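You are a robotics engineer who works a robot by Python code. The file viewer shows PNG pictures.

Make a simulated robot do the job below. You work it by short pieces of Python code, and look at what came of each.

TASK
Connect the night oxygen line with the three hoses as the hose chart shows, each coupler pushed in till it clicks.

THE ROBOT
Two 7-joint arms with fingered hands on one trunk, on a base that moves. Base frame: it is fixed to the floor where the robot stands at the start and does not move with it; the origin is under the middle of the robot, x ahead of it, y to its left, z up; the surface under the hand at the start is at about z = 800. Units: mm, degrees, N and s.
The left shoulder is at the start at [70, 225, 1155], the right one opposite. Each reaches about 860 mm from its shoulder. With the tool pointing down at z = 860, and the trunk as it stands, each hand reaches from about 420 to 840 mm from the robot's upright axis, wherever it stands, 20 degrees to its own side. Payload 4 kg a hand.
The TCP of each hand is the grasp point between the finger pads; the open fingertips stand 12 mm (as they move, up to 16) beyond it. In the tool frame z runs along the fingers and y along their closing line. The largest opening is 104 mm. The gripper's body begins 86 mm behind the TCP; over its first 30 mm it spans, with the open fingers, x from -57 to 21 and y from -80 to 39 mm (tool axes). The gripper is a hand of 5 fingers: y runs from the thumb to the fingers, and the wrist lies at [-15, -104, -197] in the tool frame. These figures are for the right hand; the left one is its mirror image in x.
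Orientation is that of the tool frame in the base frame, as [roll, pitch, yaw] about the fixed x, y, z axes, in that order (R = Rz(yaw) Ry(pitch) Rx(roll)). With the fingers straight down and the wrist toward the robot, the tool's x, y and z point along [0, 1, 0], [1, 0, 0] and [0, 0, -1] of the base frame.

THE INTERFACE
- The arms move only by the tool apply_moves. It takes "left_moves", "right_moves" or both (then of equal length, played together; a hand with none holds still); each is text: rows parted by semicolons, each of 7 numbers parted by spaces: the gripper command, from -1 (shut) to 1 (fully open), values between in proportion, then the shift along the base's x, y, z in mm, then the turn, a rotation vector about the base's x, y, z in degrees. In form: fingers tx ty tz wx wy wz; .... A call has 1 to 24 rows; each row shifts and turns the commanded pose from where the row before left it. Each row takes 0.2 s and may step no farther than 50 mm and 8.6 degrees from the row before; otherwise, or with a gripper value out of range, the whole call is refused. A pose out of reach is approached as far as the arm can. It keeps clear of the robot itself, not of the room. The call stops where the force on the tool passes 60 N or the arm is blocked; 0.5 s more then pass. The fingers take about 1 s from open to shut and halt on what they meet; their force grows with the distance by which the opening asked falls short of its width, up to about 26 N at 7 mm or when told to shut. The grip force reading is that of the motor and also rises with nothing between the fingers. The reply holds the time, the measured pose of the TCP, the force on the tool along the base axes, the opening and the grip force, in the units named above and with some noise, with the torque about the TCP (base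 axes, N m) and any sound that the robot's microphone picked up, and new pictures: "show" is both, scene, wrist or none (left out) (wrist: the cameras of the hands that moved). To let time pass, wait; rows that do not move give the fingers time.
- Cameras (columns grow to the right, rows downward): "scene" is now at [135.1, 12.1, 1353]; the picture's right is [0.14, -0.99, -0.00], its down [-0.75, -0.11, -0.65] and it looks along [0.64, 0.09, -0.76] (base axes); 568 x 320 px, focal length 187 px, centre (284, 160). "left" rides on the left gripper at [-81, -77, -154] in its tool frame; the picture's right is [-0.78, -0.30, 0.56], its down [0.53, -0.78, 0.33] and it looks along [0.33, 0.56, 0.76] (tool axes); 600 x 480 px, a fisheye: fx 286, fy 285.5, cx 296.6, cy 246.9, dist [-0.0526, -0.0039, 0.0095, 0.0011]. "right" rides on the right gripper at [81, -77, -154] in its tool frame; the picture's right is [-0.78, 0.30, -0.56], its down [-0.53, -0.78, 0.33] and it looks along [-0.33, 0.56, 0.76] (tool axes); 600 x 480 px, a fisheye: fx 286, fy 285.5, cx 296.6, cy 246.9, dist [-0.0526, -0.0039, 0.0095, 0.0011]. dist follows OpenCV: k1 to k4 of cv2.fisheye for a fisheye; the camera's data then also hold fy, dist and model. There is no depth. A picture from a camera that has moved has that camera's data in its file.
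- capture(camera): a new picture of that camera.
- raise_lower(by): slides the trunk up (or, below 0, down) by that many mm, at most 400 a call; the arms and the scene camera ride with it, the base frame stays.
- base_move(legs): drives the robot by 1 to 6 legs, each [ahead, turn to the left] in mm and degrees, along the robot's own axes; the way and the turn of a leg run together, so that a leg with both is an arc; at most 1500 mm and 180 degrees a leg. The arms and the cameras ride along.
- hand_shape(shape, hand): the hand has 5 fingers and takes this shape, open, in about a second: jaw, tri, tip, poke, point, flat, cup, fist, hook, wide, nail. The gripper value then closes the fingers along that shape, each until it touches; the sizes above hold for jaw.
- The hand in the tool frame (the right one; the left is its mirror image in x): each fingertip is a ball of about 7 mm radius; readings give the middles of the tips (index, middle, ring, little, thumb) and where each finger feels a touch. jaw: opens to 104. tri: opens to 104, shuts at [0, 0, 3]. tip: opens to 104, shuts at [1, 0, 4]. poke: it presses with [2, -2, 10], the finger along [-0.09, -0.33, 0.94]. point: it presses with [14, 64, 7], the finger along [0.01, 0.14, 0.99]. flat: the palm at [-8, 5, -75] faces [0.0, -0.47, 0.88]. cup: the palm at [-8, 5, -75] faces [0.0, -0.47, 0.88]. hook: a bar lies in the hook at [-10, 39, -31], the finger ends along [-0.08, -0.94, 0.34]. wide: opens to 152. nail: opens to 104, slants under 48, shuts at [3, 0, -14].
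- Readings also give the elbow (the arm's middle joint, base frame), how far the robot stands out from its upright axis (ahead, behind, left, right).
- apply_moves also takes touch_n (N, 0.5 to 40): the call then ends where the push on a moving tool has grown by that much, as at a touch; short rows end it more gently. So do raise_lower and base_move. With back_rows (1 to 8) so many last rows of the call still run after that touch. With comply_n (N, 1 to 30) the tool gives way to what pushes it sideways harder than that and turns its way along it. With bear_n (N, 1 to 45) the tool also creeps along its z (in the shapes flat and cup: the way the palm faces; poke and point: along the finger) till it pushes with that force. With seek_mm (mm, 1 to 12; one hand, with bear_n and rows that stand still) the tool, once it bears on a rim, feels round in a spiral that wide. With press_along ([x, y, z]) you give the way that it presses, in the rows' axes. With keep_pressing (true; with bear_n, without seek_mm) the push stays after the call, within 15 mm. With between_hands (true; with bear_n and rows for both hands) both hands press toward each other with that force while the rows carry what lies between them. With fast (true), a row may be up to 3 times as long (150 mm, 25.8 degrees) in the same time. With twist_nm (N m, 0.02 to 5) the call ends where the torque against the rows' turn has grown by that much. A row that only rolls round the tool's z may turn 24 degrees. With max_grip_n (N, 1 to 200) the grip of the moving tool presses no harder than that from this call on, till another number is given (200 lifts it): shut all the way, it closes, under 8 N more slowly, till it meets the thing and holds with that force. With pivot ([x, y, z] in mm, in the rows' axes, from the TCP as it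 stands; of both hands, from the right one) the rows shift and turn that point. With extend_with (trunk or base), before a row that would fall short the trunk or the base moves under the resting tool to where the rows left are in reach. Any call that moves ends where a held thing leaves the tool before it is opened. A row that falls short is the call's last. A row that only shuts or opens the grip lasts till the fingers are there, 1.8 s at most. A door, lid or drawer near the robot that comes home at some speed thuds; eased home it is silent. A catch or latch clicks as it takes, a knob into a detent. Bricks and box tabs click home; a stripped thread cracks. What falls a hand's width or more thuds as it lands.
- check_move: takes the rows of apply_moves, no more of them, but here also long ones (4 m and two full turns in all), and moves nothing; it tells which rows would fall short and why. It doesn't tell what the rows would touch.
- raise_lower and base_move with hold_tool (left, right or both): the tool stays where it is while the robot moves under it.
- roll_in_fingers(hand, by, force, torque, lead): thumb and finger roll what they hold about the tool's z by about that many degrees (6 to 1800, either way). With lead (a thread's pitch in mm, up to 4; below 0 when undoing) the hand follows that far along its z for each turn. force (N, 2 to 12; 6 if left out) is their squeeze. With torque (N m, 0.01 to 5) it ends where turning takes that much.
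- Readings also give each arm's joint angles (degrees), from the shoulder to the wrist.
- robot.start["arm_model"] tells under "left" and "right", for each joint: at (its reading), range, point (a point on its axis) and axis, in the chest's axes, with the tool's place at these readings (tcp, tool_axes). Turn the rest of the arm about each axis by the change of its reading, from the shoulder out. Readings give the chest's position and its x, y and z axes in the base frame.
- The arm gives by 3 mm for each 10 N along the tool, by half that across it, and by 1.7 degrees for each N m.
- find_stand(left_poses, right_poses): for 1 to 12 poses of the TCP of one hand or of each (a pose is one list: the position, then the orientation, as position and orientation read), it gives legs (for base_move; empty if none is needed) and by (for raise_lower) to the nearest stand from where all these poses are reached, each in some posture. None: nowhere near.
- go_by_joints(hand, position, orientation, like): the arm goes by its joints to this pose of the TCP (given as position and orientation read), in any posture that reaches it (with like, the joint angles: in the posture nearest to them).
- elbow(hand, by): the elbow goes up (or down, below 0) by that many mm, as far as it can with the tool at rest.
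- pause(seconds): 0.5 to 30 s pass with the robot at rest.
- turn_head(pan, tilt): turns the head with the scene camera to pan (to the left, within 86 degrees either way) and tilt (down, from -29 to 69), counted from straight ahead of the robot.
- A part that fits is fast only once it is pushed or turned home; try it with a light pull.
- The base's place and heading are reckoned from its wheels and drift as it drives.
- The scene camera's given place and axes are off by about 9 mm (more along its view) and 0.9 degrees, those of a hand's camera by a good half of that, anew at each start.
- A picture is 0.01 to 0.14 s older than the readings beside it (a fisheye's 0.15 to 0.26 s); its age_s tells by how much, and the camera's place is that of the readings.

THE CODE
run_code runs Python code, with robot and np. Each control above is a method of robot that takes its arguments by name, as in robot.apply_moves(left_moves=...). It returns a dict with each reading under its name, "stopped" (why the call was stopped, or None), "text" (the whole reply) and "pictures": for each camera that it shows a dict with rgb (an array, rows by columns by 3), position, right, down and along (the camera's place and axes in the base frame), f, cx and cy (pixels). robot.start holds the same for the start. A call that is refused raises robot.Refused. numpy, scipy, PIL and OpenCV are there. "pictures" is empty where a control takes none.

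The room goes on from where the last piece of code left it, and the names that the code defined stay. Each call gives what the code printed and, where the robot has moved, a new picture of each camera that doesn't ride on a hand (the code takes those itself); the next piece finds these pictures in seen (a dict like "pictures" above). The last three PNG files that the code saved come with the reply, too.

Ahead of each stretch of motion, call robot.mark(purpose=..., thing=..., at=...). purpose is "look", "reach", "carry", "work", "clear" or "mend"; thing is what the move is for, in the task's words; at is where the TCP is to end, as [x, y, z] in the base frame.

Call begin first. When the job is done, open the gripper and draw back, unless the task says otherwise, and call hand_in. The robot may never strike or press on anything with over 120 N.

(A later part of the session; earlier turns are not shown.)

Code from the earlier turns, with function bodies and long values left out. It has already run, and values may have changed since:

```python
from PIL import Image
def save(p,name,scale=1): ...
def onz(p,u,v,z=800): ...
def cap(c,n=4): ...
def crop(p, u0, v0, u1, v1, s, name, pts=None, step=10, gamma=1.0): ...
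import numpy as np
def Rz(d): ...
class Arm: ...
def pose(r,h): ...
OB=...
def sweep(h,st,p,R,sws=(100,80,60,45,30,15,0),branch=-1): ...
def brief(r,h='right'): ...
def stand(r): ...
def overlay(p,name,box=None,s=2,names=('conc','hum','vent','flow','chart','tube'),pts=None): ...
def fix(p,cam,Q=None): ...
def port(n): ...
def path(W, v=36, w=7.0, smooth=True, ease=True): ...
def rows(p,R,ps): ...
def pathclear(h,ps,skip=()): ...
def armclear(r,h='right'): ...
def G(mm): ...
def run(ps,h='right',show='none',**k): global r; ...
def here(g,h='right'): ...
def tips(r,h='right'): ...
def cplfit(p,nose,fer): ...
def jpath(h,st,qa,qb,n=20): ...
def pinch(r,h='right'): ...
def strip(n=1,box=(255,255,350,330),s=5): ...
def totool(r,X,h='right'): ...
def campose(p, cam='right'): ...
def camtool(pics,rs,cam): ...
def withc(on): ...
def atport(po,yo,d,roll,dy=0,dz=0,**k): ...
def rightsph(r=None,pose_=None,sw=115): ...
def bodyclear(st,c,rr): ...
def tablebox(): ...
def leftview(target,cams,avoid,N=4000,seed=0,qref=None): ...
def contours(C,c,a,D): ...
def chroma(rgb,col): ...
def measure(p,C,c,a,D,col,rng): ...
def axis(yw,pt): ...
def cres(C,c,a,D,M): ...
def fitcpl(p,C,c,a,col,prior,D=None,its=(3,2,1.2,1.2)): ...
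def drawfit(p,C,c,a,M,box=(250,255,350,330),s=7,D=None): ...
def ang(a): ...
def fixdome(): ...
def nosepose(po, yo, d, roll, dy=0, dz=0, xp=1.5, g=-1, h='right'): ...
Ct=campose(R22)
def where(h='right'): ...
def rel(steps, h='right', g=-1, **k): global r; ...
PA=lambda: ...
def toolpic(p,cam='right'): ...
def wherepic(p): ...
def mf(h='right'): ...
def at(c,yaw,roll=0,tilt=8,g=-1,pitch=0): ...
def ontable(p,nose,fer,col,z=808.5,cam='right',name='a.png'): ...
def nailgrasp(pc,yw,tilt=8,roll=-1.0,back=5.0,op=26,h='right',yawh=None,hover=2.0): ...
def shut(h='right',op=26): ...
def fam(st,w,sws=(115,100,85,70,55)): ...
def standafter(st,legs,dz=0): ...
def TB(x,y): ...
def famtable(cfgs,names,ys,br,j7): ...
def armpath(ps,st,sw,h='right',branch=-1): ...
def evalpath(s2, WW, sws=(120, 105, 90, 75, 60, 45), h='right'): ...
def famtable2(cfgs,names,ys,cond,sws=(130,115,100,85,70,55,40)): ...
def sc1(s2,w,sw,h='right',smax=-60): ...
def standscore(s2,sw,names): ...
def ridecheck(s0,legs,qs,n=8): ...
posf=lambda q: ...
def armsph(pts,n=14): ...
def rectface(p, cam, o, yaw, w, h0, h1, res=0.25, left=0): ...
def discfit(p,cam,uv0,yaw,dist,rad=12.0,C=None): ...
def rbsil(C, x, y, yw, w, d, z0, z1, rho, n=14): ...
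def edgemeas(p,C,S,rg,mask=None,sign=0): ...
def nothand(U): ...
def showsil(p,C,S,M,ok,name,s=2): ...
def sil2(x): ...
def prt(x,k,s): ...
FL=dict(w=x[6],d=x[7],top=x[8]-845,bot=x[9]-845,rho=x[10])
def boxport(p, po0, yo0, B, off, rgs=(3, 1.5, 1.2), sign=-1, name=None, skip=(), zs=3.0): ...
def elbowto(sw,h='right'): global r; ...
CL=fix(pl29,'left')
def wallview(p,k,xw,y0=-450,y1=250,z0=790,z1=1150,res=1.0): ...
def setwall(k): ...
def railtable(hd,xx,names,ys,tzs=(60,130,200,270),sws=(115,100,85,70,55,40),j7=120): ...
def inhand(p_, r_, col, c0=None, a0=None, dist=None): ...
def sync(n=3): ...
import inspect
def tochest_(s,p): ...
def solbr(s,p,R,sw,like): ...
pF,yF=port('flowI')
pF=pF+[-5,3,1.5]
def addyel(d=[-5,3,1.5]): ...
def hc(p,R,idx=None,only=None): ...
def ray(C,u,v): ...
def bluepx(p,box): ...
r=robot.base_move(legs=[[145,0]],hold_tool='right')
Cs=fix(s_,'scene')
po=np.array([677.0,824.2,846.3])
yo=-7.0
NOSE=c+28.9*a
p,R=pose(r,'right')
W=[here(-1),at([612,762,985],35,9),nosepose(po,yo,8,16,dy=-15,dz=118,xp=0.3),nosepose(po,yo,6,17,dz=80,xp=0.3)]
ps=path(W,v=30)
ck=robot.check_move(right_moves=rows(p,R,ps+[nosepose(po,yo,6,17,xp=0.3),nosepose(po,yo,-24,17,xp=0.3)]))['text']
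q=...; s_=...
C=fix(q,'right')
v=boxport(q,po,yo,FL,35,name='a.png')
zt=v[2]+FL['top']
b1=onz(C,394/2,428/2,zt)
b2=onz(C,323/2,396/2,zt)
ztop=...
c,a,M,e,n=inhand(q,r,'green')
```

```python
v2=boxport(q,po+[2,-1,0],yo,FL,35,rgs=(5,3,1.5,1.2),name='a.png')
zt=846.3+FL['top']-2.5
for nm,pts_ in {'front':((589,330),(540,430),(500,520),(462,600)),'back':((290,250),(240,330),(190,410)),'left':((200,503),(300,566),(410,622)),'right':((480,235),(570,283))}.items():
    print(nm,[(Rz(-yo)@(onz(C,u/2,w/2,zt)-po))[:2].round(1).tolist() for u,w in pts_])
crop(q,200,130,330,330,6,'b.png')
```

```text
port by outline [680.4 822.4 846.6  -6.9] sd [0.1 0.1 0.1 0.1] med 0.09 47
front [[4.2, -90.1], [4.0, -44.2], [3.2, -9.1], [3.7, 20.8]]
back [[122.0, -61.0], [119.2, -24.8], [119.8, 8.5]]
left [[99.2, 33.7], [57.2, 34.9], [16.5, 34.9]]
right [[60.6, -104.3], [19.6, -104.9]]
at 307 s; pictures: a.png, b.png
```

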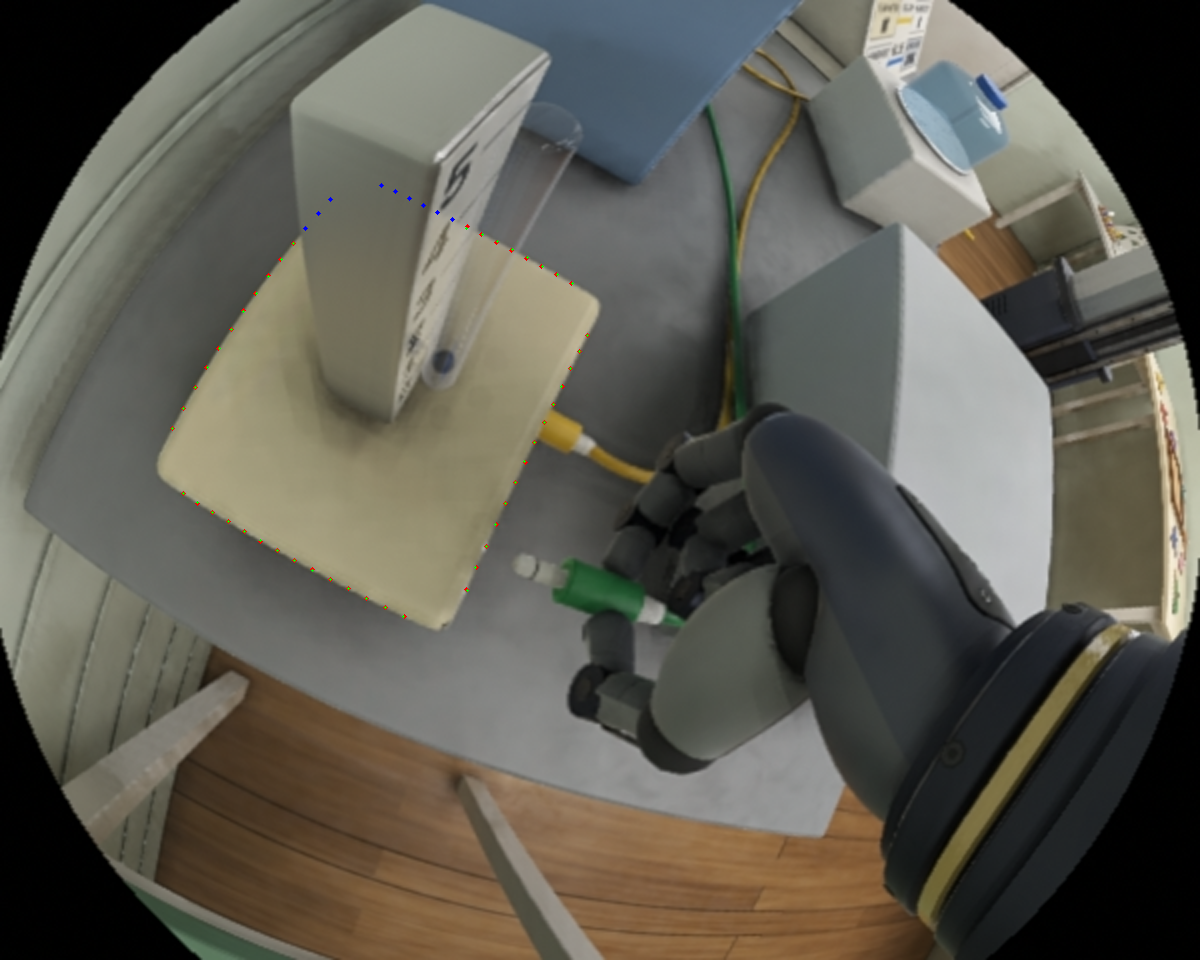

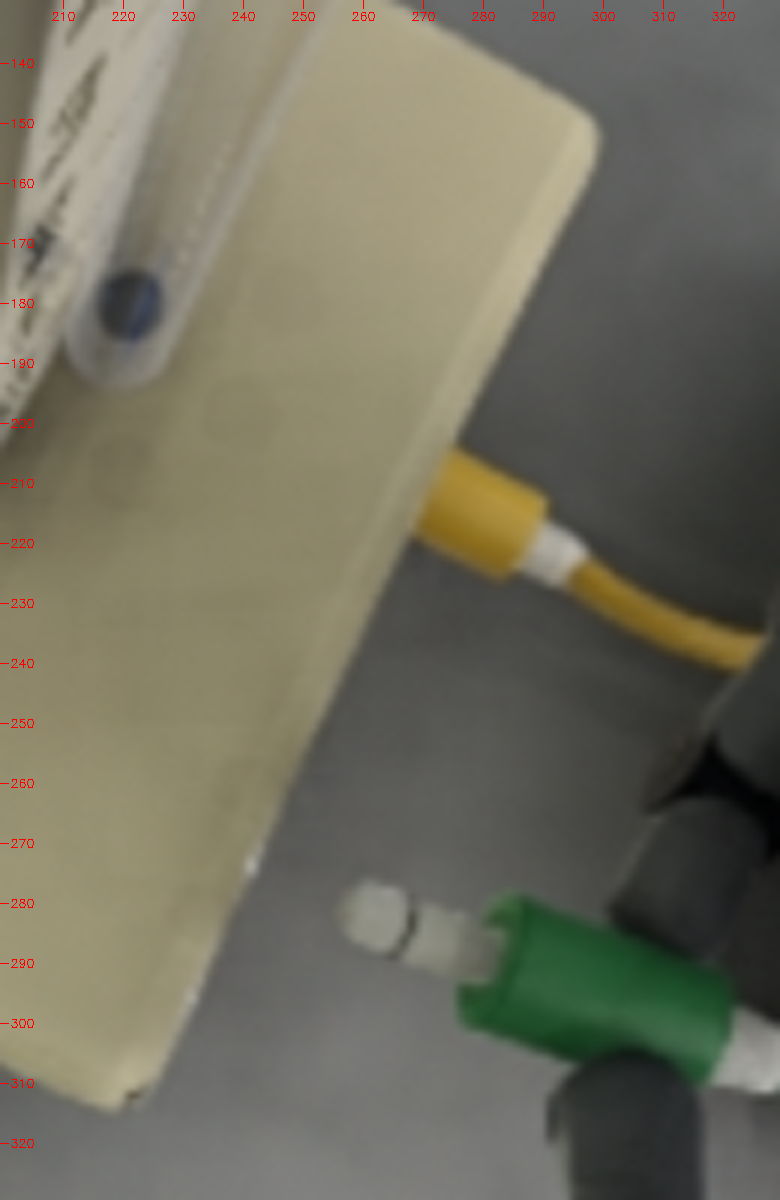

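```python
po=v2[:3].copy();yo=float(v2[3]);addyel([-1.5,-3.1,2])
OB['tube']=(po+Rz(yo)@[58,-34,129],Rz(yo),np.array([20,17,66.]))
NOSE=c+28.9*a;AX=axis(np.radians(-7.0),np.radians(6.6));print(ang(AX))
tg=nosepose(po,yo,6,16,dz=0,xp=0.3)
ps=path([here(-1),nosepose(po,yo,6,16,dz=45,xp=0.3),tg],v=16)
print([hc(x[0],x[1],idx=range(19)) for x in ps[::2]],hc(*nosepose(po,yo,-19,16,xp=0.3)[:2],idx=range(19)))
run(ps,max_grip_n=9);brief(r);print(armclear(r))
q=sync(4);C=fix(q,'right')
v3=boxport(q,po,yo,FL,35,rgs=(4,2.5,1.5,1.2),name='a.png')
c,a,M,e,n=inhand(q,r,'green',c0=c,a0=a);print(c+28.9*a,ang(a),e,n)
Image.fromarray(drawfit(q,Ct,c,a,M,box=(240,250,350,335))).save('b.png')
```

```text
[-7.   6.6]
[{'vent': (12.8, 8), 'flow': (38.6, 9)}, {'vent': (12.0, 8), 'flow': (34.0, 15), 'tube': (28.3, 18), 'ycpl': (43.7, 9)}, {'vent': (11.8, 8), 'flow': (30.9, 14), 'tube': (21.8, 18), 'ycpl': (21.1, 9), 'yhose': (27.8, 9)}, {'vent': (11.8, 8), 'flow': (26.8, 13), 'tube': (21.8, 18), 'ycpl': (11.0, 9), 'yhose': (15.7, 9)}] {'vent': (36.8, 8), 'flow': (2.1, 13), 'tube': (20.9, 18), 'ycpl': (10.5, 9), 'yhose': (17.9, 10)}
t 308.8 stopped: None
 pos [634.4, 829.6, 830.7] ori [-163.7, -4.5, -15.7] F [0.0, 0.0, -0.4] T [0.0, -0.01, 0.03] w 9.0 gf 8.4
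 q [39.7, 41.5, -45.1, 45.1, -124.2, 90.8, 2.4] elbow [525.8, 606.5, 1161.5] base [56.1, 434.4, 80.8] chest [58.7, 434.9, 1354.7]
 | right_fingertips: [[2.3, 9.8, -14.0], [-7.8, -3.2, -57.3], [-25.3, -4.5, -65.0], [-37.0, -5.6, -69.0], [2.8, -13.6, -14.8]]
 | right_touch: [[2.9, 5.8, -13.1], -, -, -, [2.7, -9.5, -12.8]]
 | right joints allow a turn about the tool's z of: [200.0, -100.0]
('arm', (90.2, 'tube', 18), 'hand', (8.6, 'vent', 8), 'swivel', 110, 'margin', 24)
port by outline [679.3 823.2 846.4  -7. ] sd [0.  0.  0.1 0. ] med 0.01 44
[ 39.1  -3.6 -10. ] [-4.  5.] 0.21179784167356433 55
at 310 s; pictures: scene, a.png, b.png
```

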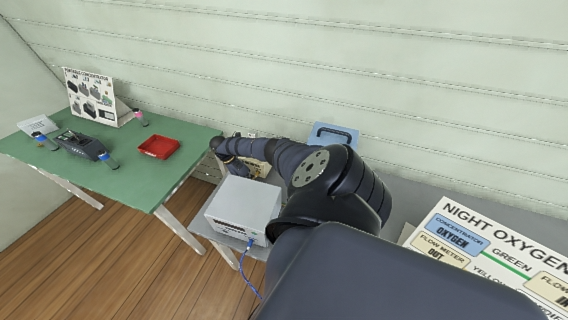

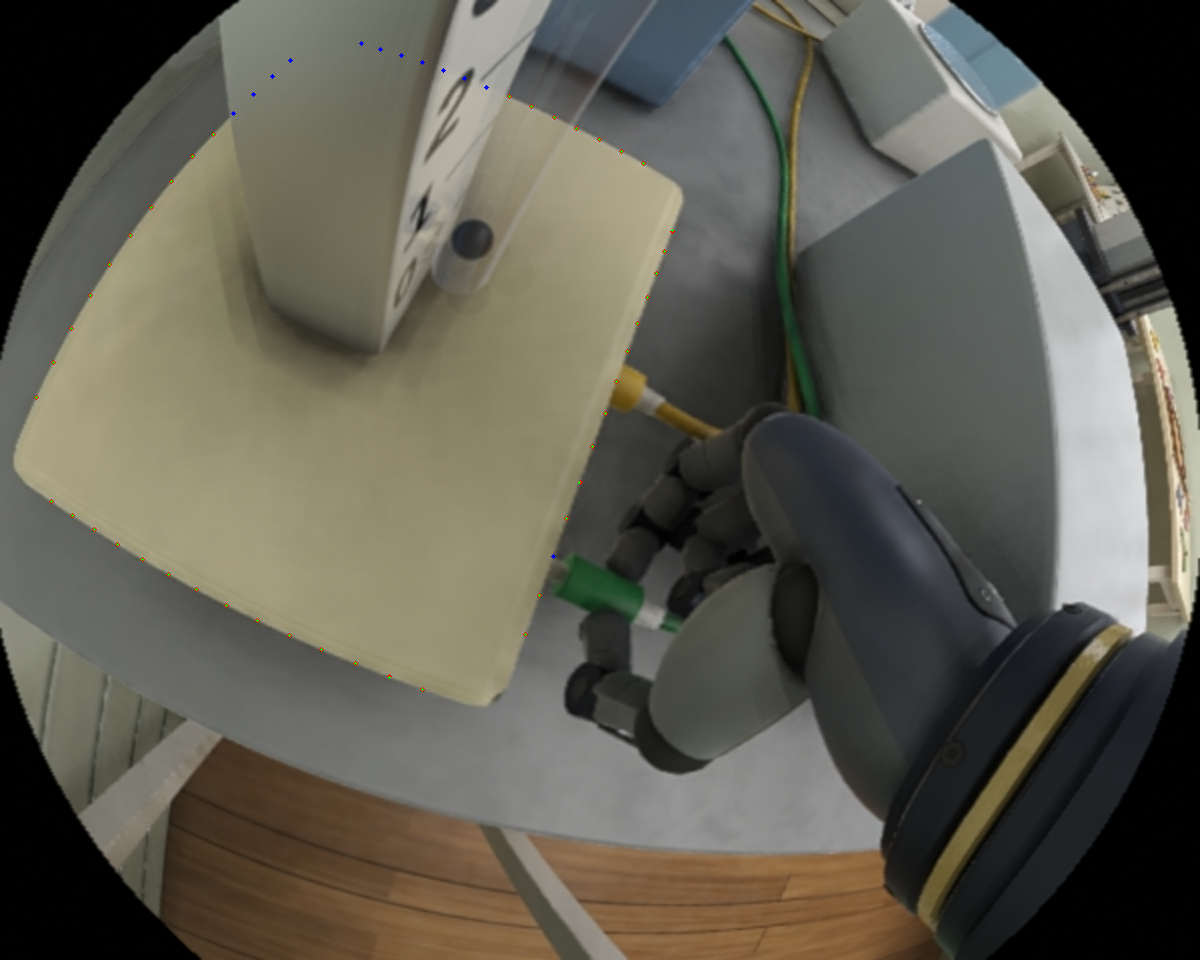

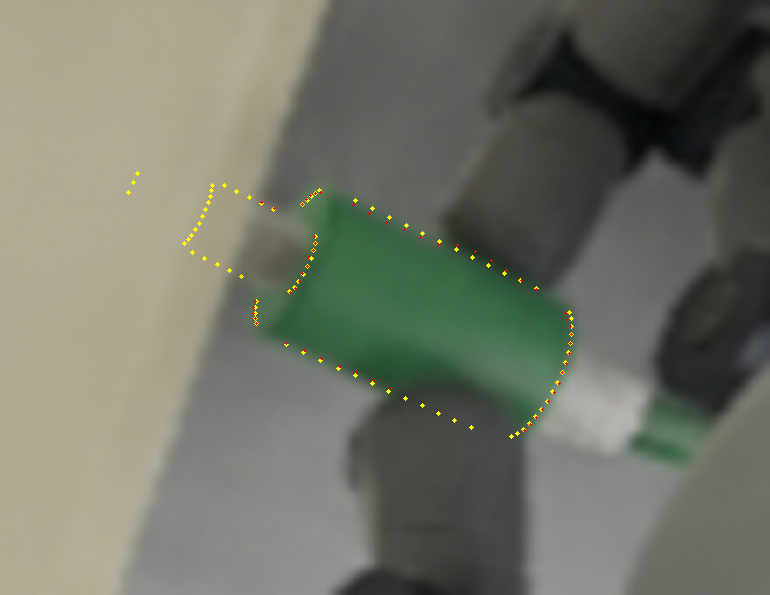

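```python
po=v3[:3].copy();yo=float(v3[3]);NOSE=np.array([38.9,-3.6,-9.4]);AX=axis(np.radians(-4.2),np.radians(6.0))
def nosenow():
    p,R=pose(r,'right');return (Rz(-yo)@(p+R@NOSE-po)).round(1),ang(R@AX)-[yo,0]
print(nosenow())
tg=nosepose(po,yo,3,16,xp=0.3);print(hc(*nosepose(po,yo,-19,16,xp=0.3)[:2],idx=range(19)))
robot.mark(purpose='work',thing='push green coupler into FLOW METER IN',at=nosepose(po,yo,-19,16,xp=0.3)[0].tolist())
run([tg,tg]);sync();print(nosenow(),r['right_force'])
e_=nosenow()[0]
if abs(e_[1])<1.3 and abs(e_[2])<1.3:
    rel([(1.3,-e_[1]*0.7,-e_[2]*0.7)]+[(1.3,0,0)]*8,touch_n=2.4);print(r['stopped'],mf(),nosenow());q=sync();print(nosenow(),tips(r,'right')[[0,4]],r['right_fingertips'][0]);crop(q,230,220,380,370,6,'a.png',gamma=0.8)
```

```text
(array([-6.9, -4.5, -0.5]), array([-2.9,  0.1]))
{'vent': (36.8, 8), 'flow': (4.9, 13), 'tube': (25.9, 18), 'ycpl': (12.2, 9), 'yhose': (18.7, 10)}
(array([-2.9, -1.2, -0.5]), array([0.2, 0.1])) [0.1, 0.3, -0.5]
stopped in row 9 (right hand): the force on the tool changed by as much as was asked; the commanded pose now lies on the row's line, as far along as the tool got [-0.9  0.2  0. ] (array([ 6.6, -0.8,  1. ]), array([0.1, 0.1]))
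(array([5. , 0.1, 0.2]), array([0.1, 0.2])) [[645.5 816.9 844.2]
 [649.7 839.8 852.2]] [2.3, 9.8, -14.0]
at 313 s; pictures: scene, a.png
```

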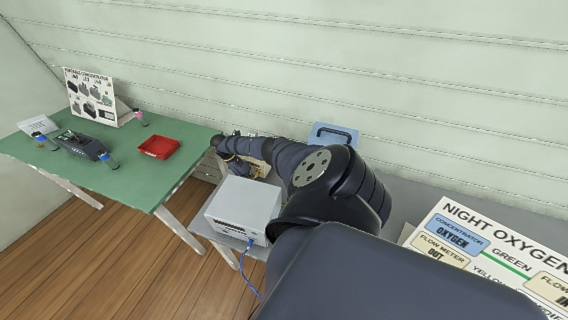

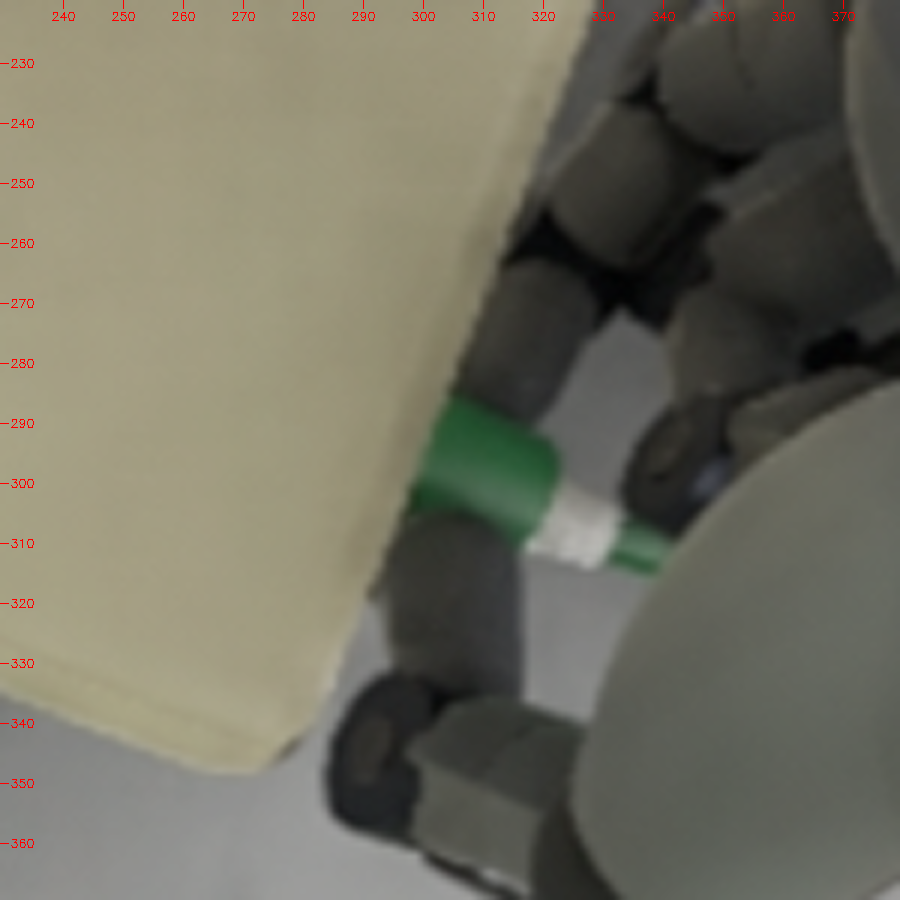

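```python
def rep():
    print(r['stopped'],'F',mf().round(1),nosenow(),'w',r['right_width'],'idx',r['right_fingertips'][0],'th',r['right_fingertips'][4],[l for l in r['text'].split('\n') if 'heard' in l or 'touch' in l])
    return 'heard' in r['text']
rel([(0,0,0)]*4,bear_n=11.5,press_along=PA(),comply_n=1.5,max_grip_n=12);h=rep()
if not h and r['right_fingertips'][0][0]<6.5 and not r['stopped']:
    rel([(0,0,0)]*4,bear_n=16,press_along=PA(),comply_n=1.5,max_grip_n=12.5);h=rep()
q=cap('right',3);crop(q,230,220,380,370,6,'a.png',gamma=0.8)
```

```text
None F [-4.  -1.  -0.3] (array([10.1, -0.9, -0. ]), array([-0. ,  0.1])) w 8.0 idx [4.5, 11.0, -12.8] th [1.8, -13.8, -15.0] ['right_touch: [[3.7, 7.6, -12.7], -, -, -, [2.7, -7.7, -14.2]]']
None F [-9.4 -2.  -0.2] (array([15.7,  1. , -0.5]), array([-0. ,  0.1])) w 8.1 idx [3.3, 10.9, -11.8] th [0.0, -13.0, -14.7] ['right_touch: [[3.3, 7.1, -13.7], -, -, -, [1.2, -7.6, -14.0]]']
at 315 s; pictures: scene, a.png
```

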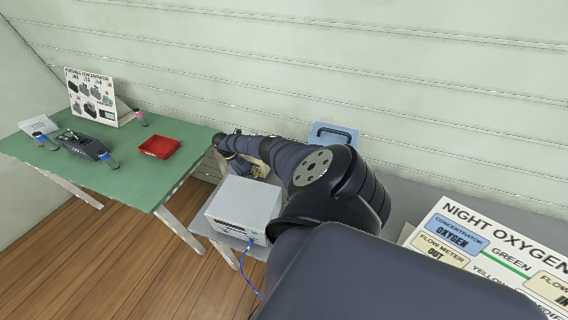

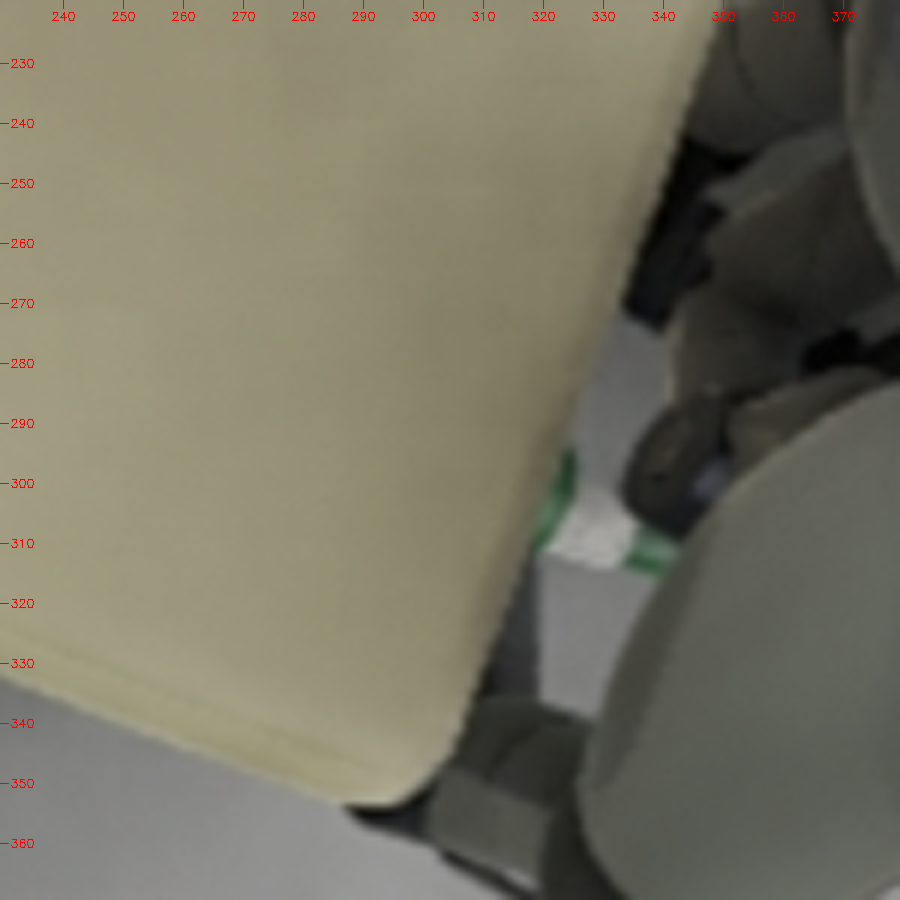

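```python
rel([(0,0,0)]*4,bear_n=17,press_along=PA(),comply_n=1.5,max_grip_n=12.5);h=rep();print(r['right_force'])
q=cap('right',3);crop(q,230,220,380,370,6,'a.png',gamma=0.8)
```

```text
None F [-11.5  -2.   -0.2] (array([21.9, -0.5, -0.6]), array([0.1, 0.1])) w 8.1 idx [3.3, 10.9, -11.8] th [-0.3, -13.6, -16.2] ['right_touch: [[2.9, 7.1, -12.3], -, -, -, [0.4, -8.4, -13.9]]', 'heard: snap']
[-12.4, -0.2, 0.3]
at 316 s; pictures: scene, a.png
```

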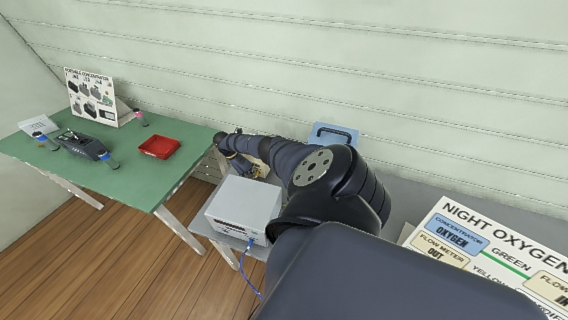

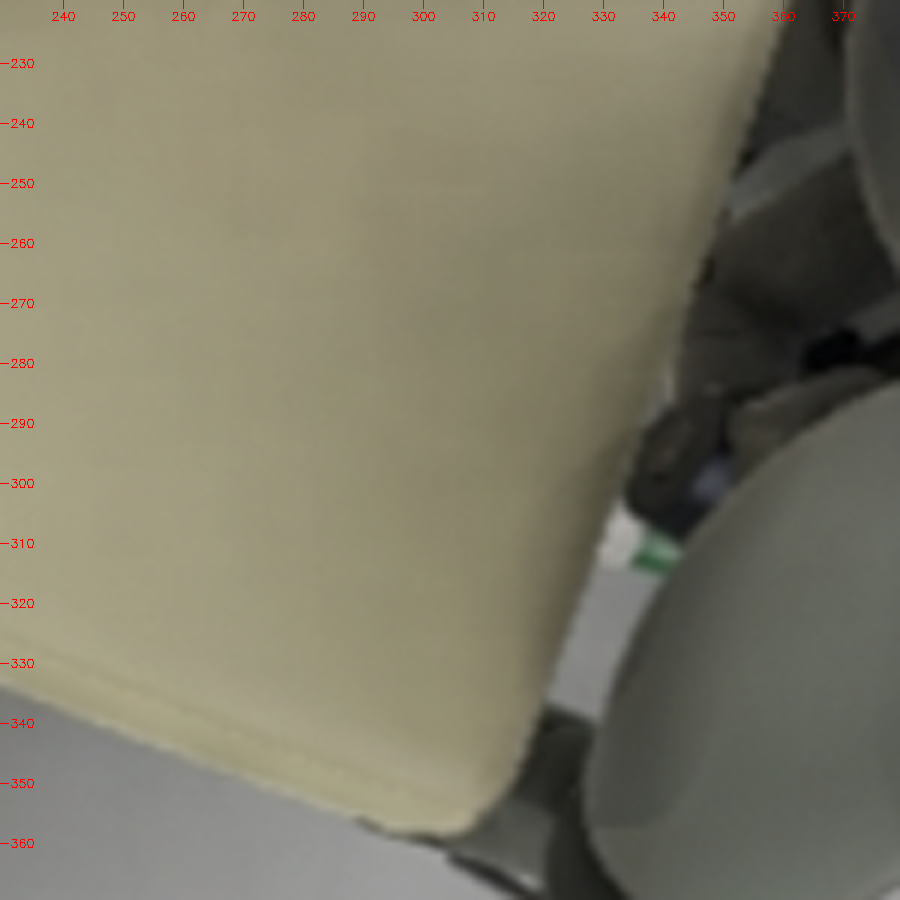

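```python
robot.mark(purpose='work',thing='light pull on the green coupler at FLOW METER IN',at=(np.array(r['right_position'])-Rz(yo)@[5,0,0]).tolist())
rel([(-2.7,0,0)]*4+[(0,0,0)]*2);rep()
for k in range(3):
    f=mf()[0]
    if f>4.2: break
    d=min(3.5,max(1.2,(5.2-f)/1.4))
    rel([(-d,0,0)]+[(0,0,0)]*3);rep()
q=sync();v4=boxport(q,po,yo,FL,35,rgs=(4,2.5,1.5,1.2),name='a.png')
```

```text
None F [ 2.1  1.5 -1.3] (array([18.6, -1.2, -0.3]), array([0.1, 0.1])) w 7.2 idx [3.5, 9.9, -13.2] th [0.8, -12.9, -15.2] ['right_touch: [[3.5, 5.4, -13.1], -, -, -, [2.3, -7.9, -14.0]]']
None F [ 4.3  1.7 -1.2] (array([18.2, -1.2, -0.3]), array([-0.,  0.])) w 7.2 idx [4.3, 9.7, -12.6] th [1.9, -13.3, -15.3] ['right_touch: [[2.5, 5.9, -13.5], -, -, -, [2.7, -7.8, -14.0]]']
port by outline [678.7 821.5 847.3  -7.1] sd [0.1 0.1 0.1 0. ] med 0.09 38
at 318 s; pictures: scene, a.png
```

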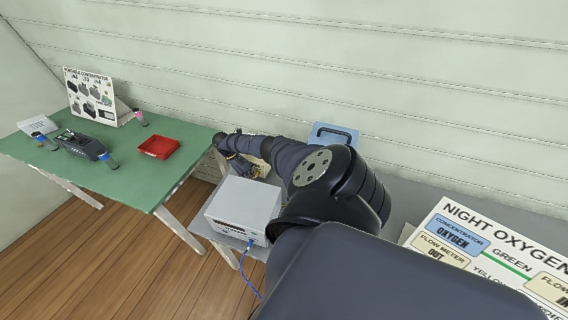

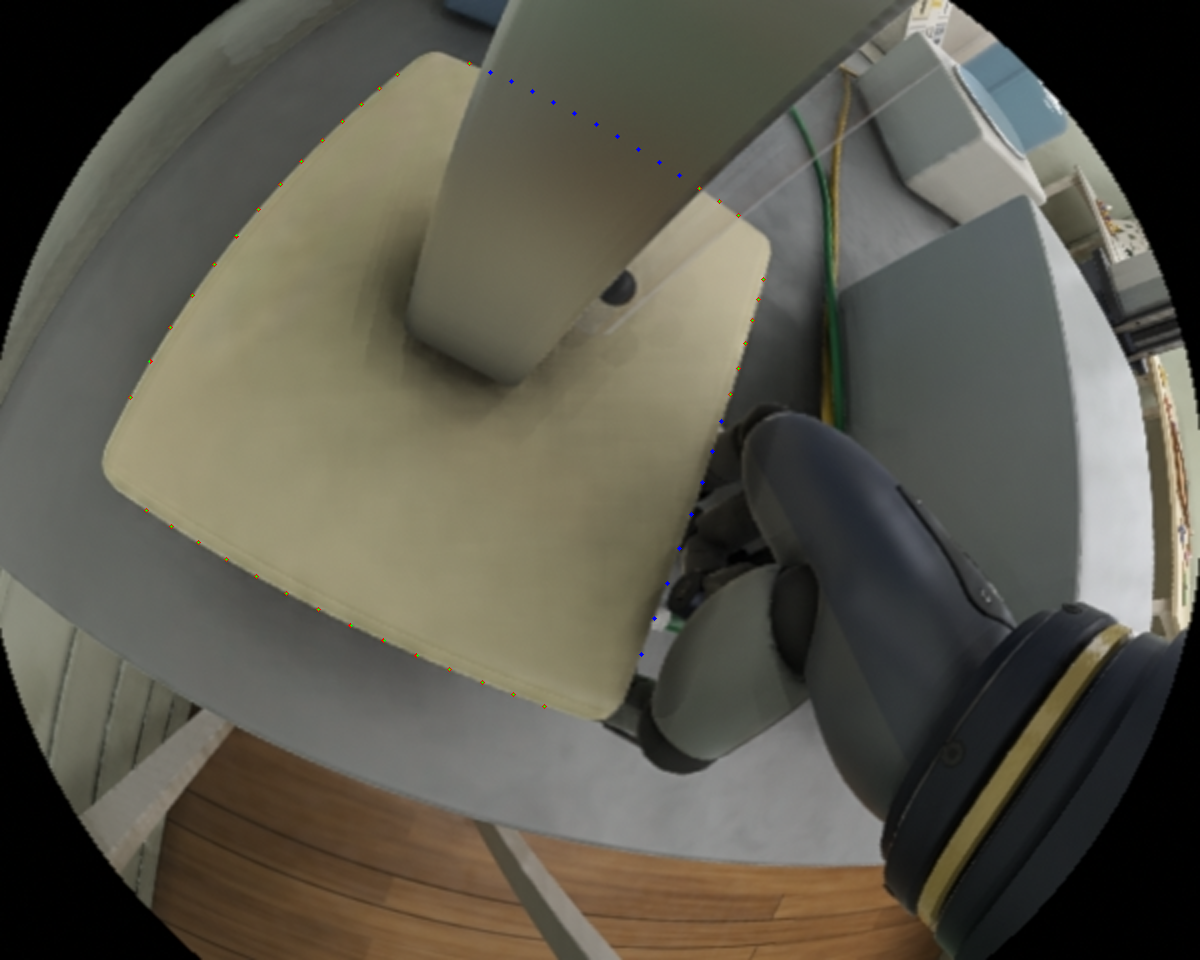

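```python
rel([(2.5,0,0)]);
robot.mark(purpose='clear',thing='green coupler at FLOW METER IN',at=[610,800,985])
rel([(0,0,0)],g=G(27));withc(False);sync();p,R=pose(r,'right')
W=[(p,R,G(27)),(p+Rz(yo)@[-4,0,0]-20*R[:,2],R,G(27)),(p+Rz(yo)@[-9,0,50]-22*R[:,2],R,G(27)),(p+Rz(yo)@[-16,-8,115]-22*R[:,2],R,G(27))]
ps=path(W,v=26);print([hc(x[0],x[1]) for x in ps])
run(ps);brief(r);print(armclear(r))
q=sync();save(q,'a.png',2)
```

```text
[{'vent': (32.9, 8), 'flow': (12.3, 4), 'tube': (20.8, 18), 'ycpl': (12.3, 9), 'yhose': (19.6, 10)}, {'vent': (29.3, 8), 'flow': (16.5, 14), 'tube': (19.9, 18), 'ycpl': (28.7, 10), 'yhose': (35.0, 11)}, {'vent': (26.2, 8), 'flow': (21.5, 9), 'tube': (29.9, 18)}, {'vent': (24.8, 8), 'flow': (32.4, 9)}, {'vent': (26.2, 12)}, {'vent': (35.5, 12)}, {'vent': (42.3, 12)}]
t 322.3 stopped: None
 pos [640.1, 814.2, 971.9] ori [-164.1, -4.7, -12.7] F [0.7, 0.4, 0.4] T [0.02, -0.01, 0.02] w 27.9 gf 0.1
 q [41.1, 56.6, -42.4, 71.6, -115.8, 107.4, 9.4] elbow [578.7, 557.3, 1219.6] base [56.1, 434.4, 80.8] chest [58.2, 434.4, 1353.3]
 | right_fingertips: [[2.2, 20.8, -13.7], [-7.9, -4.2, -48.5], [-24.8, -7.7, -54.8], [-35.6, -7.2, -62.0], [2.1, -21.0, -15.6]]
 | right joints allow a turn about the tool's z of: [200.0, -110.0]
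('arm', (119.1, 'conc', 5), 'hand', (43.2, 'vent', 12), 'swivel', 107, 'margin', 8)
at 322 s; pictures: scene, a.png
```

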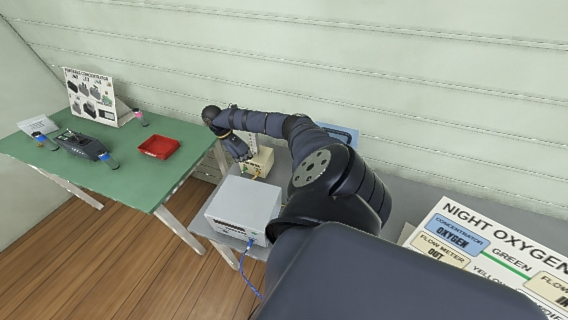

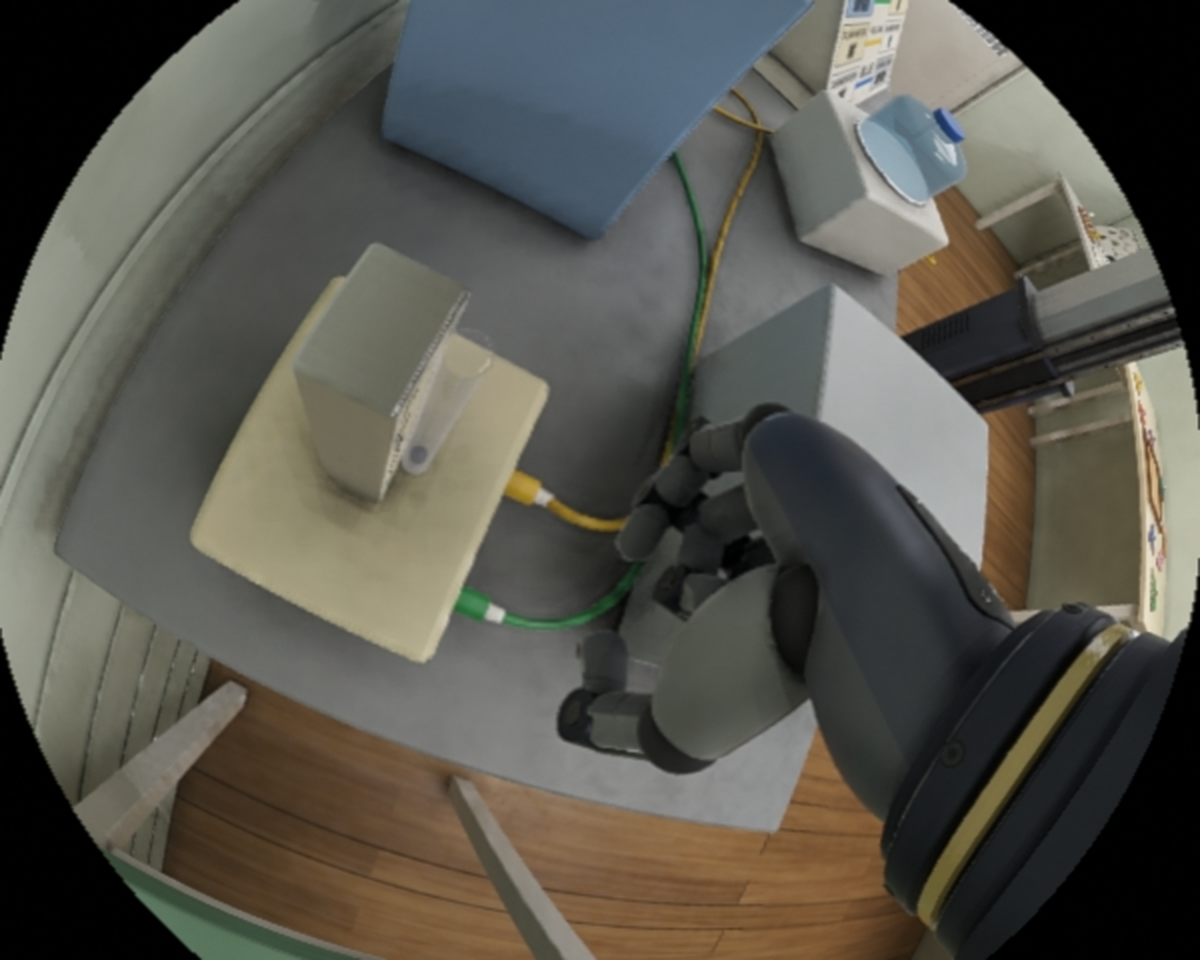

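```python
st=stand(r);qn=np.array(r['right_joint angles'])
pC,yC=port('conc');pC=pC+[-3,-2,1.5];print(pC,yC)
NOSE=np.array([37,-2.5,-8.5]);AX=axis(np.radians(-3),np.radians(7))
for roll in (-25,-18,-12,-6,0,5):
    print(roll,'in',hc(*nosepose(pC,yC,-19,roll,xp=0.3)[:2]),'out',hc(*nosepose(pC,yC,6,roll,xp=0.3)[:2]),'far',hc(*nosepose(pC,yC,40,roll,xp=0.3)[:2]))
def best(s,a_,sws=(10,25,40,55,70,85,100)):
    o=sweep('right',s,a_[0],a_[1],sws=sws,branch=1);return [(x[0],round(x[1]),round(x[2])) for x in o if x[1]>3 and x[2]>12]
for d in (0,-100,-170,-240):
  for dz in (0,70):
    s=standafter(st,[[d,0]],dz)
    print(d,dz,'conc',best(s,nosepose(pC,yC,-19,-8,xp=0.3)))
    print('       pick',best(s,at([680,160,808],-75,3,9)))
```

```text
[640.9 499.  846.1] -6.572729008546913
-25 in {'conc': (7.8, 4), 'vent': (29.3, 1)} out {'conc': (32.1, 13), 'vent': (4.4, 1)} far {'vent': (-29.6, 1)}
-18 in {'conc': (6.9, 13), 'vent': (28.5, 1)} out {'conc': (30.9, 13), 'vent': (3.6, 1)} far {'vent': (-30.0, 1)}
-12 in {'conc': (5.4, 13), 'vent': (29.0, 1)} out {'conc': (30.1, 13), 'vent': (4.9, 1)} far {'conc': (40.3, 18), 'vent': (-21.5, 1)}
-6 in {'conc': (4.8, 13), 'vent': (32.2, 1)} out {'conc': (24.0, 18), 'vent': (9.8, 1)} far {'conc': (25.7, 18), 'vent': (-10.3, 1)}
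0 in {'conc': (4.8, 13), 'vent': (38.5, 1)} out {'conc': (7.9, 18), 'vent': (18.9, 1)} far {'conc': (10.5, 18), 'vent': (3.9, 1)}
5 in {'conc': (-6.1, 18)} out {'conc': (-6.1, 18), 'vent': (28.3, 1)} far {'conc': (-1.7, 18), 'vent': (16.2, 1)}
0 0 conc [(40, 32, 30), (55, 31, 20), (70, 21, 17), (85, 12, 22), (100, 4, 31)]
       pick [(10, 17, 44), (25, 17, 48), (40, 17, 50), (55, 17, 51), (70, 17, 51), (85, 17, 50), (100, 17, 47)]
0 70 conc [(25, 19, 48), (40, 45, 38), (55, 36, 30), (70, 27, 27), (85, 20, 30), (100, 14, 38)]
       pick []
-100 0 conc [(40, 18, 33), (55, 30, 24), (70, 21, 20), (85, 13, 23), (100, 5, 29)]
       pick [(10, 35, 75), (25, 30, 82), (40, 26, 86), (55, 25, 87), (70, 27, 88), (85, 27, 88), (100, 23, 88)]
-100 70 conc [(25, 11, 49), (40, 31, 43), (55, 34, 37), (70, 27, 34), (85, 21, 34), (100, 15, 39)]
       pick []
-170 0 conc [(40, 18, 38), (55, 27, 32), (70, 20, 29), (85, 13, 31), (100, 7, 34)]
       pick [(10, 37, 86), (25, 37, 87), (40, 37, 88), (55, 35, 89), (70, 31, 82), (85, 26, 71), (100, 21, 65)]
-170 70 conc [(25, 12, 54), (40, 25, 52), (55, 25, 50), (70, 25, 49), (85, 23, 49), (100, 20, 50)]
       pick []
-240 0 conc [(25, 6, 54), (40, 20, 52), (55, 20, 51), (70, 19, 50), (85, 16, 50), (100, 14, 50)]
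       pick [(10, 33, 87), (25, 33, 88), (40, 33, 89), (55, 33, 82), (70, 30, 68), (85, 25, 56), (100, 21, 48)]
-240 70 conc []
       pick []
at 322 s; pictures: none, as the robot has not moved
```

```python
legs=[[-160,0]]
rc=ridecheck(st,legs,{'right':qn,'left':np.array(r['left_joint angles'])},n=16);print(rc)
if rc[0]>25:
    robot.mark(purpose='reach',thing='free end of the green hose',at=[680,160,795])
    r=robot.base_move(legs=legs);brief(r);print(armclear(r))
    q=sync();overlay(fix(q,'right'),'a.png',s=2);s_=cap('scene',3);save(s_,'b.png',2)
```

```text
(34.3, 'vent')
t 324.0 stopped: None
 pos [615.6, 643.4, 968.6] ori [-164.4, -4.8, -13.2] F [-0.7, 0.2, -0.6] T [-0.04, -0.04, -0.01] w 27.9 gf 0.0
 q [41.1, 56.5, -42.4, 71.4, -115.8, 107.3, 9.3] elbow [553.6, 392.2, 1219.3] base [29.7, 263.6, 80.3] chest [30.5, 270.0, 1352.3]
 | right_fingertips: [[2.2, 20.8, -13.7], [-7.9, -4.2, -48.5], [-24.8, -7.7, -54.8], [-35.6, -7.2, -62.0], [2.1, -21.0, -15.6]]
('arm', (114.2, 'conc', 13), 'hand', (33.0, 'vent', 12), 'swivel', 108, 'margin', 8)
at 324 s; pictures: scene, a.png, b.png
```

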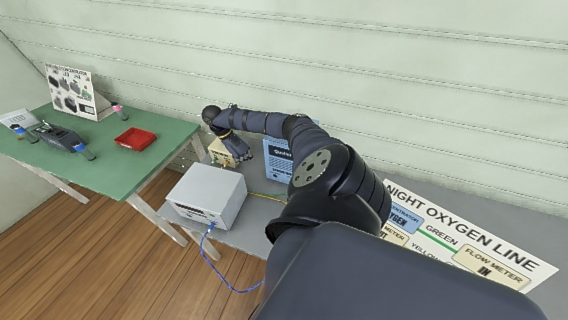

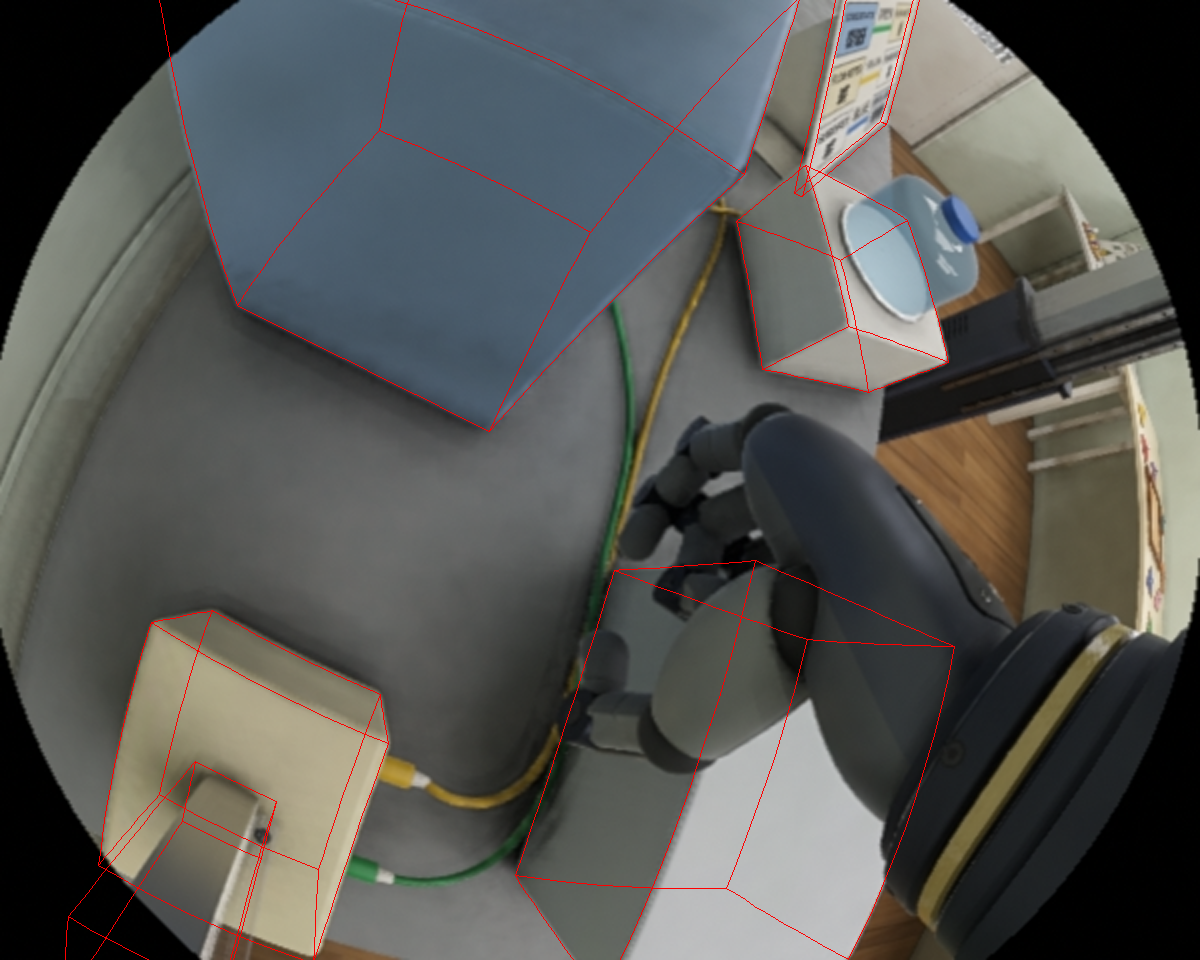

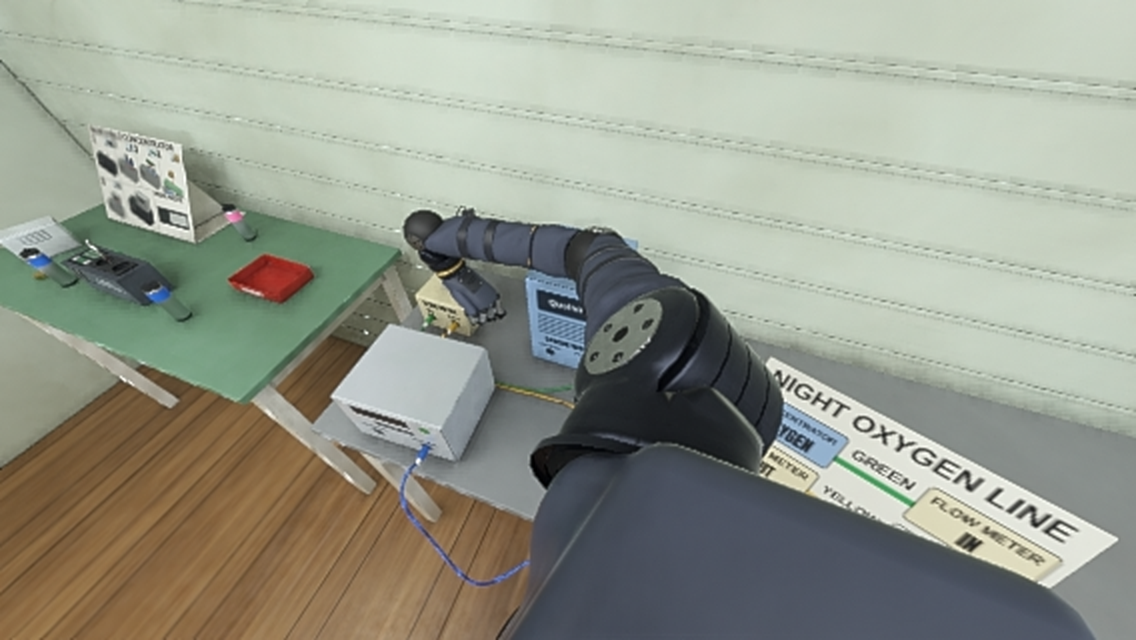

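```python
st=stand(r);qn=np.array(r['right_joint angles']);p,R=pose(r,'right');g=G(26)
W=[here(g),at([575,540,1005],-22,8,g=g),at([555,390,1020],-42,5,g=g),at([600,265,1000],-62,3,g=g),at([670,185,930],-72,3,g=g)]
ps=path(W,v=40);print(len(ps))
for sw in (50,75,100):
    print(sw)
    for x in armpath(ps[::2],st,sw,branch=1): print(x)
print(robot.check_move(right_moves=rows(p,R,ps+[at([680,165,808],-75,3,9,g=g)]))['text'])
```

```text
15
50
(0, [609.0, 627.0, 972.0], (35.8, 'vent'), [(4, 157.7, [102.0, 57.0, -143.0, 76.0, -69.0, 74.0, 14.0])])
(1, [583.0, 559.0, 986.0], (55.7, 'conc'), [(-1, 144.7, [-67.0, 117.0, 27.0, 90.0, -69.0, 76.0, 26.0])])
(2, [567.0, 483.0, 996.0], (49.4, 'conc'), [(17, 131.5, [-49.0, 110.0, 8.0, 101.0, -69.0, 75.0, 35.0])])
(3, [559.0, 410.0, 1002.0], (43.1, 'conc'), [(35, 127.4, [-13.0, 105.0, -30.0, 109.0, -70.0, 74.0, 39.0])])
(4, [573.0, 339.0, 997.0], (13.4, 'conc'), [(35, 105.7, [33.0, 106.0, -77.0, 109.0, -71.0, 75.0, 38.0])])
(5, [601.0, 272.0, 982.0], (22.5, 'conc'), [(36, 68.0, [60.0, 111.0, -106.0, 102.0, -71.0, 77.0, 33.0])])
(6, [639.0, 220.0, 946.0], (49.7, 'conc'), [(22, 69.6, [79.0, 112.0, -125.0, 87.0, -72.0, 79.0, 26.0])])
(7, [670.0, 185.0, 915.0], (73.2, 'conc'), [(6, 83.3, [95.0, 112.0, -141.0, 73.0, -71.0, 80.0, 19.0])])
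75
(0, [609.0, 627.0, 972.0], (35.8, 'vent'), [(25, 141.9, [76.0, 65.0, -100.0, 76.0, -89.0, 90.0, 17.0])])
(1, [583.0, 559.0, 986.0], (55.7, 'conc'), [(21, 139.1, [75.0, 74.0, -100.0, 90.0, -87.0, 94.0, 30.0])])
(2, [567.0, 483.0, 996.0], (49.4, 'conc'), [(21, 127.4, [60.0, 85.0, -85.0, 101.0, -85.0, 94.0, 39.0])])
(3, [559.0, 410.0, 1002.0], (43.1, 'conc'), [(18, 123.2, [104.0, 98.0, -129.0, 109.0, -84.0, 94.0, 44.0])])
(4, [573.0, 339.0, 997.0], (13.4, 'conc'), [(20, 103.4, [97.0, 110.0, -124.0, 109.0, -85.0, 95.0, 43.0])])
(5, [601.0, 272.0, 982.0], (22.5, 'conc'), [(19, 67.1, [99.0, 120.0, -125.0, 102.0, -87.0, 96.0, 37.0])])
(6, [639.0, 220.0, 946.0], (49.7, 'conc'), [(15, 70.7, [107.0, 123.0, -132.0, 87.0, -89.0, 96.0, 28.0])])
(7, [670.0, 185.0, 915.0], (73.2, 'conc'), [(9, 83.4, [115.0, 123.0, -138.0, 73.0, -91.0, 95.0, 21.0])])
100
(0, [609.0, 627.0, 972.0], (35.8, 'vent'), [(10, 119.7, [43.0, 61.0, -50.0, 76.0, -109.0, 105.0, 15.0])])
(1, [583.0, 559.0, 986.0], (55.7, 'conc'), [(3, 123.8, [28.0, 67.0, -36.0, 90.0, -105.0, 112.0, 28.0])])
(2, [567.0, 483.0, 996.0], (49.4, 'conc'), [(1, 123.7, [-2.0, 69.0, -7.0, 101.0, -100.0, 114.0, 38.0])])
(3, [559.0, 410.0, 1002.0], (43.1, 'conc'), [(0, 119.1, [-33.0, 65.0, 24.0, 109.0, -98.0, 115.0, 44.0])])
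(4, [573.0, 339.0, 997.0], (13.4, 'conc'), [(-1, 101.1, [-50.0, 56.0, 42.0, 109.0, -99.0, 116.0, 42.0])])
(5, [601.0, 272.0, 982.0], (22.5, 'conc'), [(-1, 65.6, [125.0, 131.0, -130.0, 102.0, -102.0, 116.0, 35.0])])
(6, [639.0, 220.0, 946.0], (49.7, 'conc'), [(2, 70.2, [-53.0, 46.0, 51.0, 87.0, -108.0, 113.0, 26.0])])
(7, [670.0, 185.0, 915.0], (73.2, 'conc'), [(5, 80.3, [-49.0, 47.0, 49.0, 73.0, -112.0, 110.0, 18.0])])
every row is in reach
right fingertips at the last pose, as now bent (base frame): [[657.0, 157.0, 808.0], [676.0, 178.0, 842.0], [674.0, 196.0, 846.0], [672.0, 207.0, 851.0], [698.0, 168.0, 812.0]]
at 324 s; pictures: scene
```

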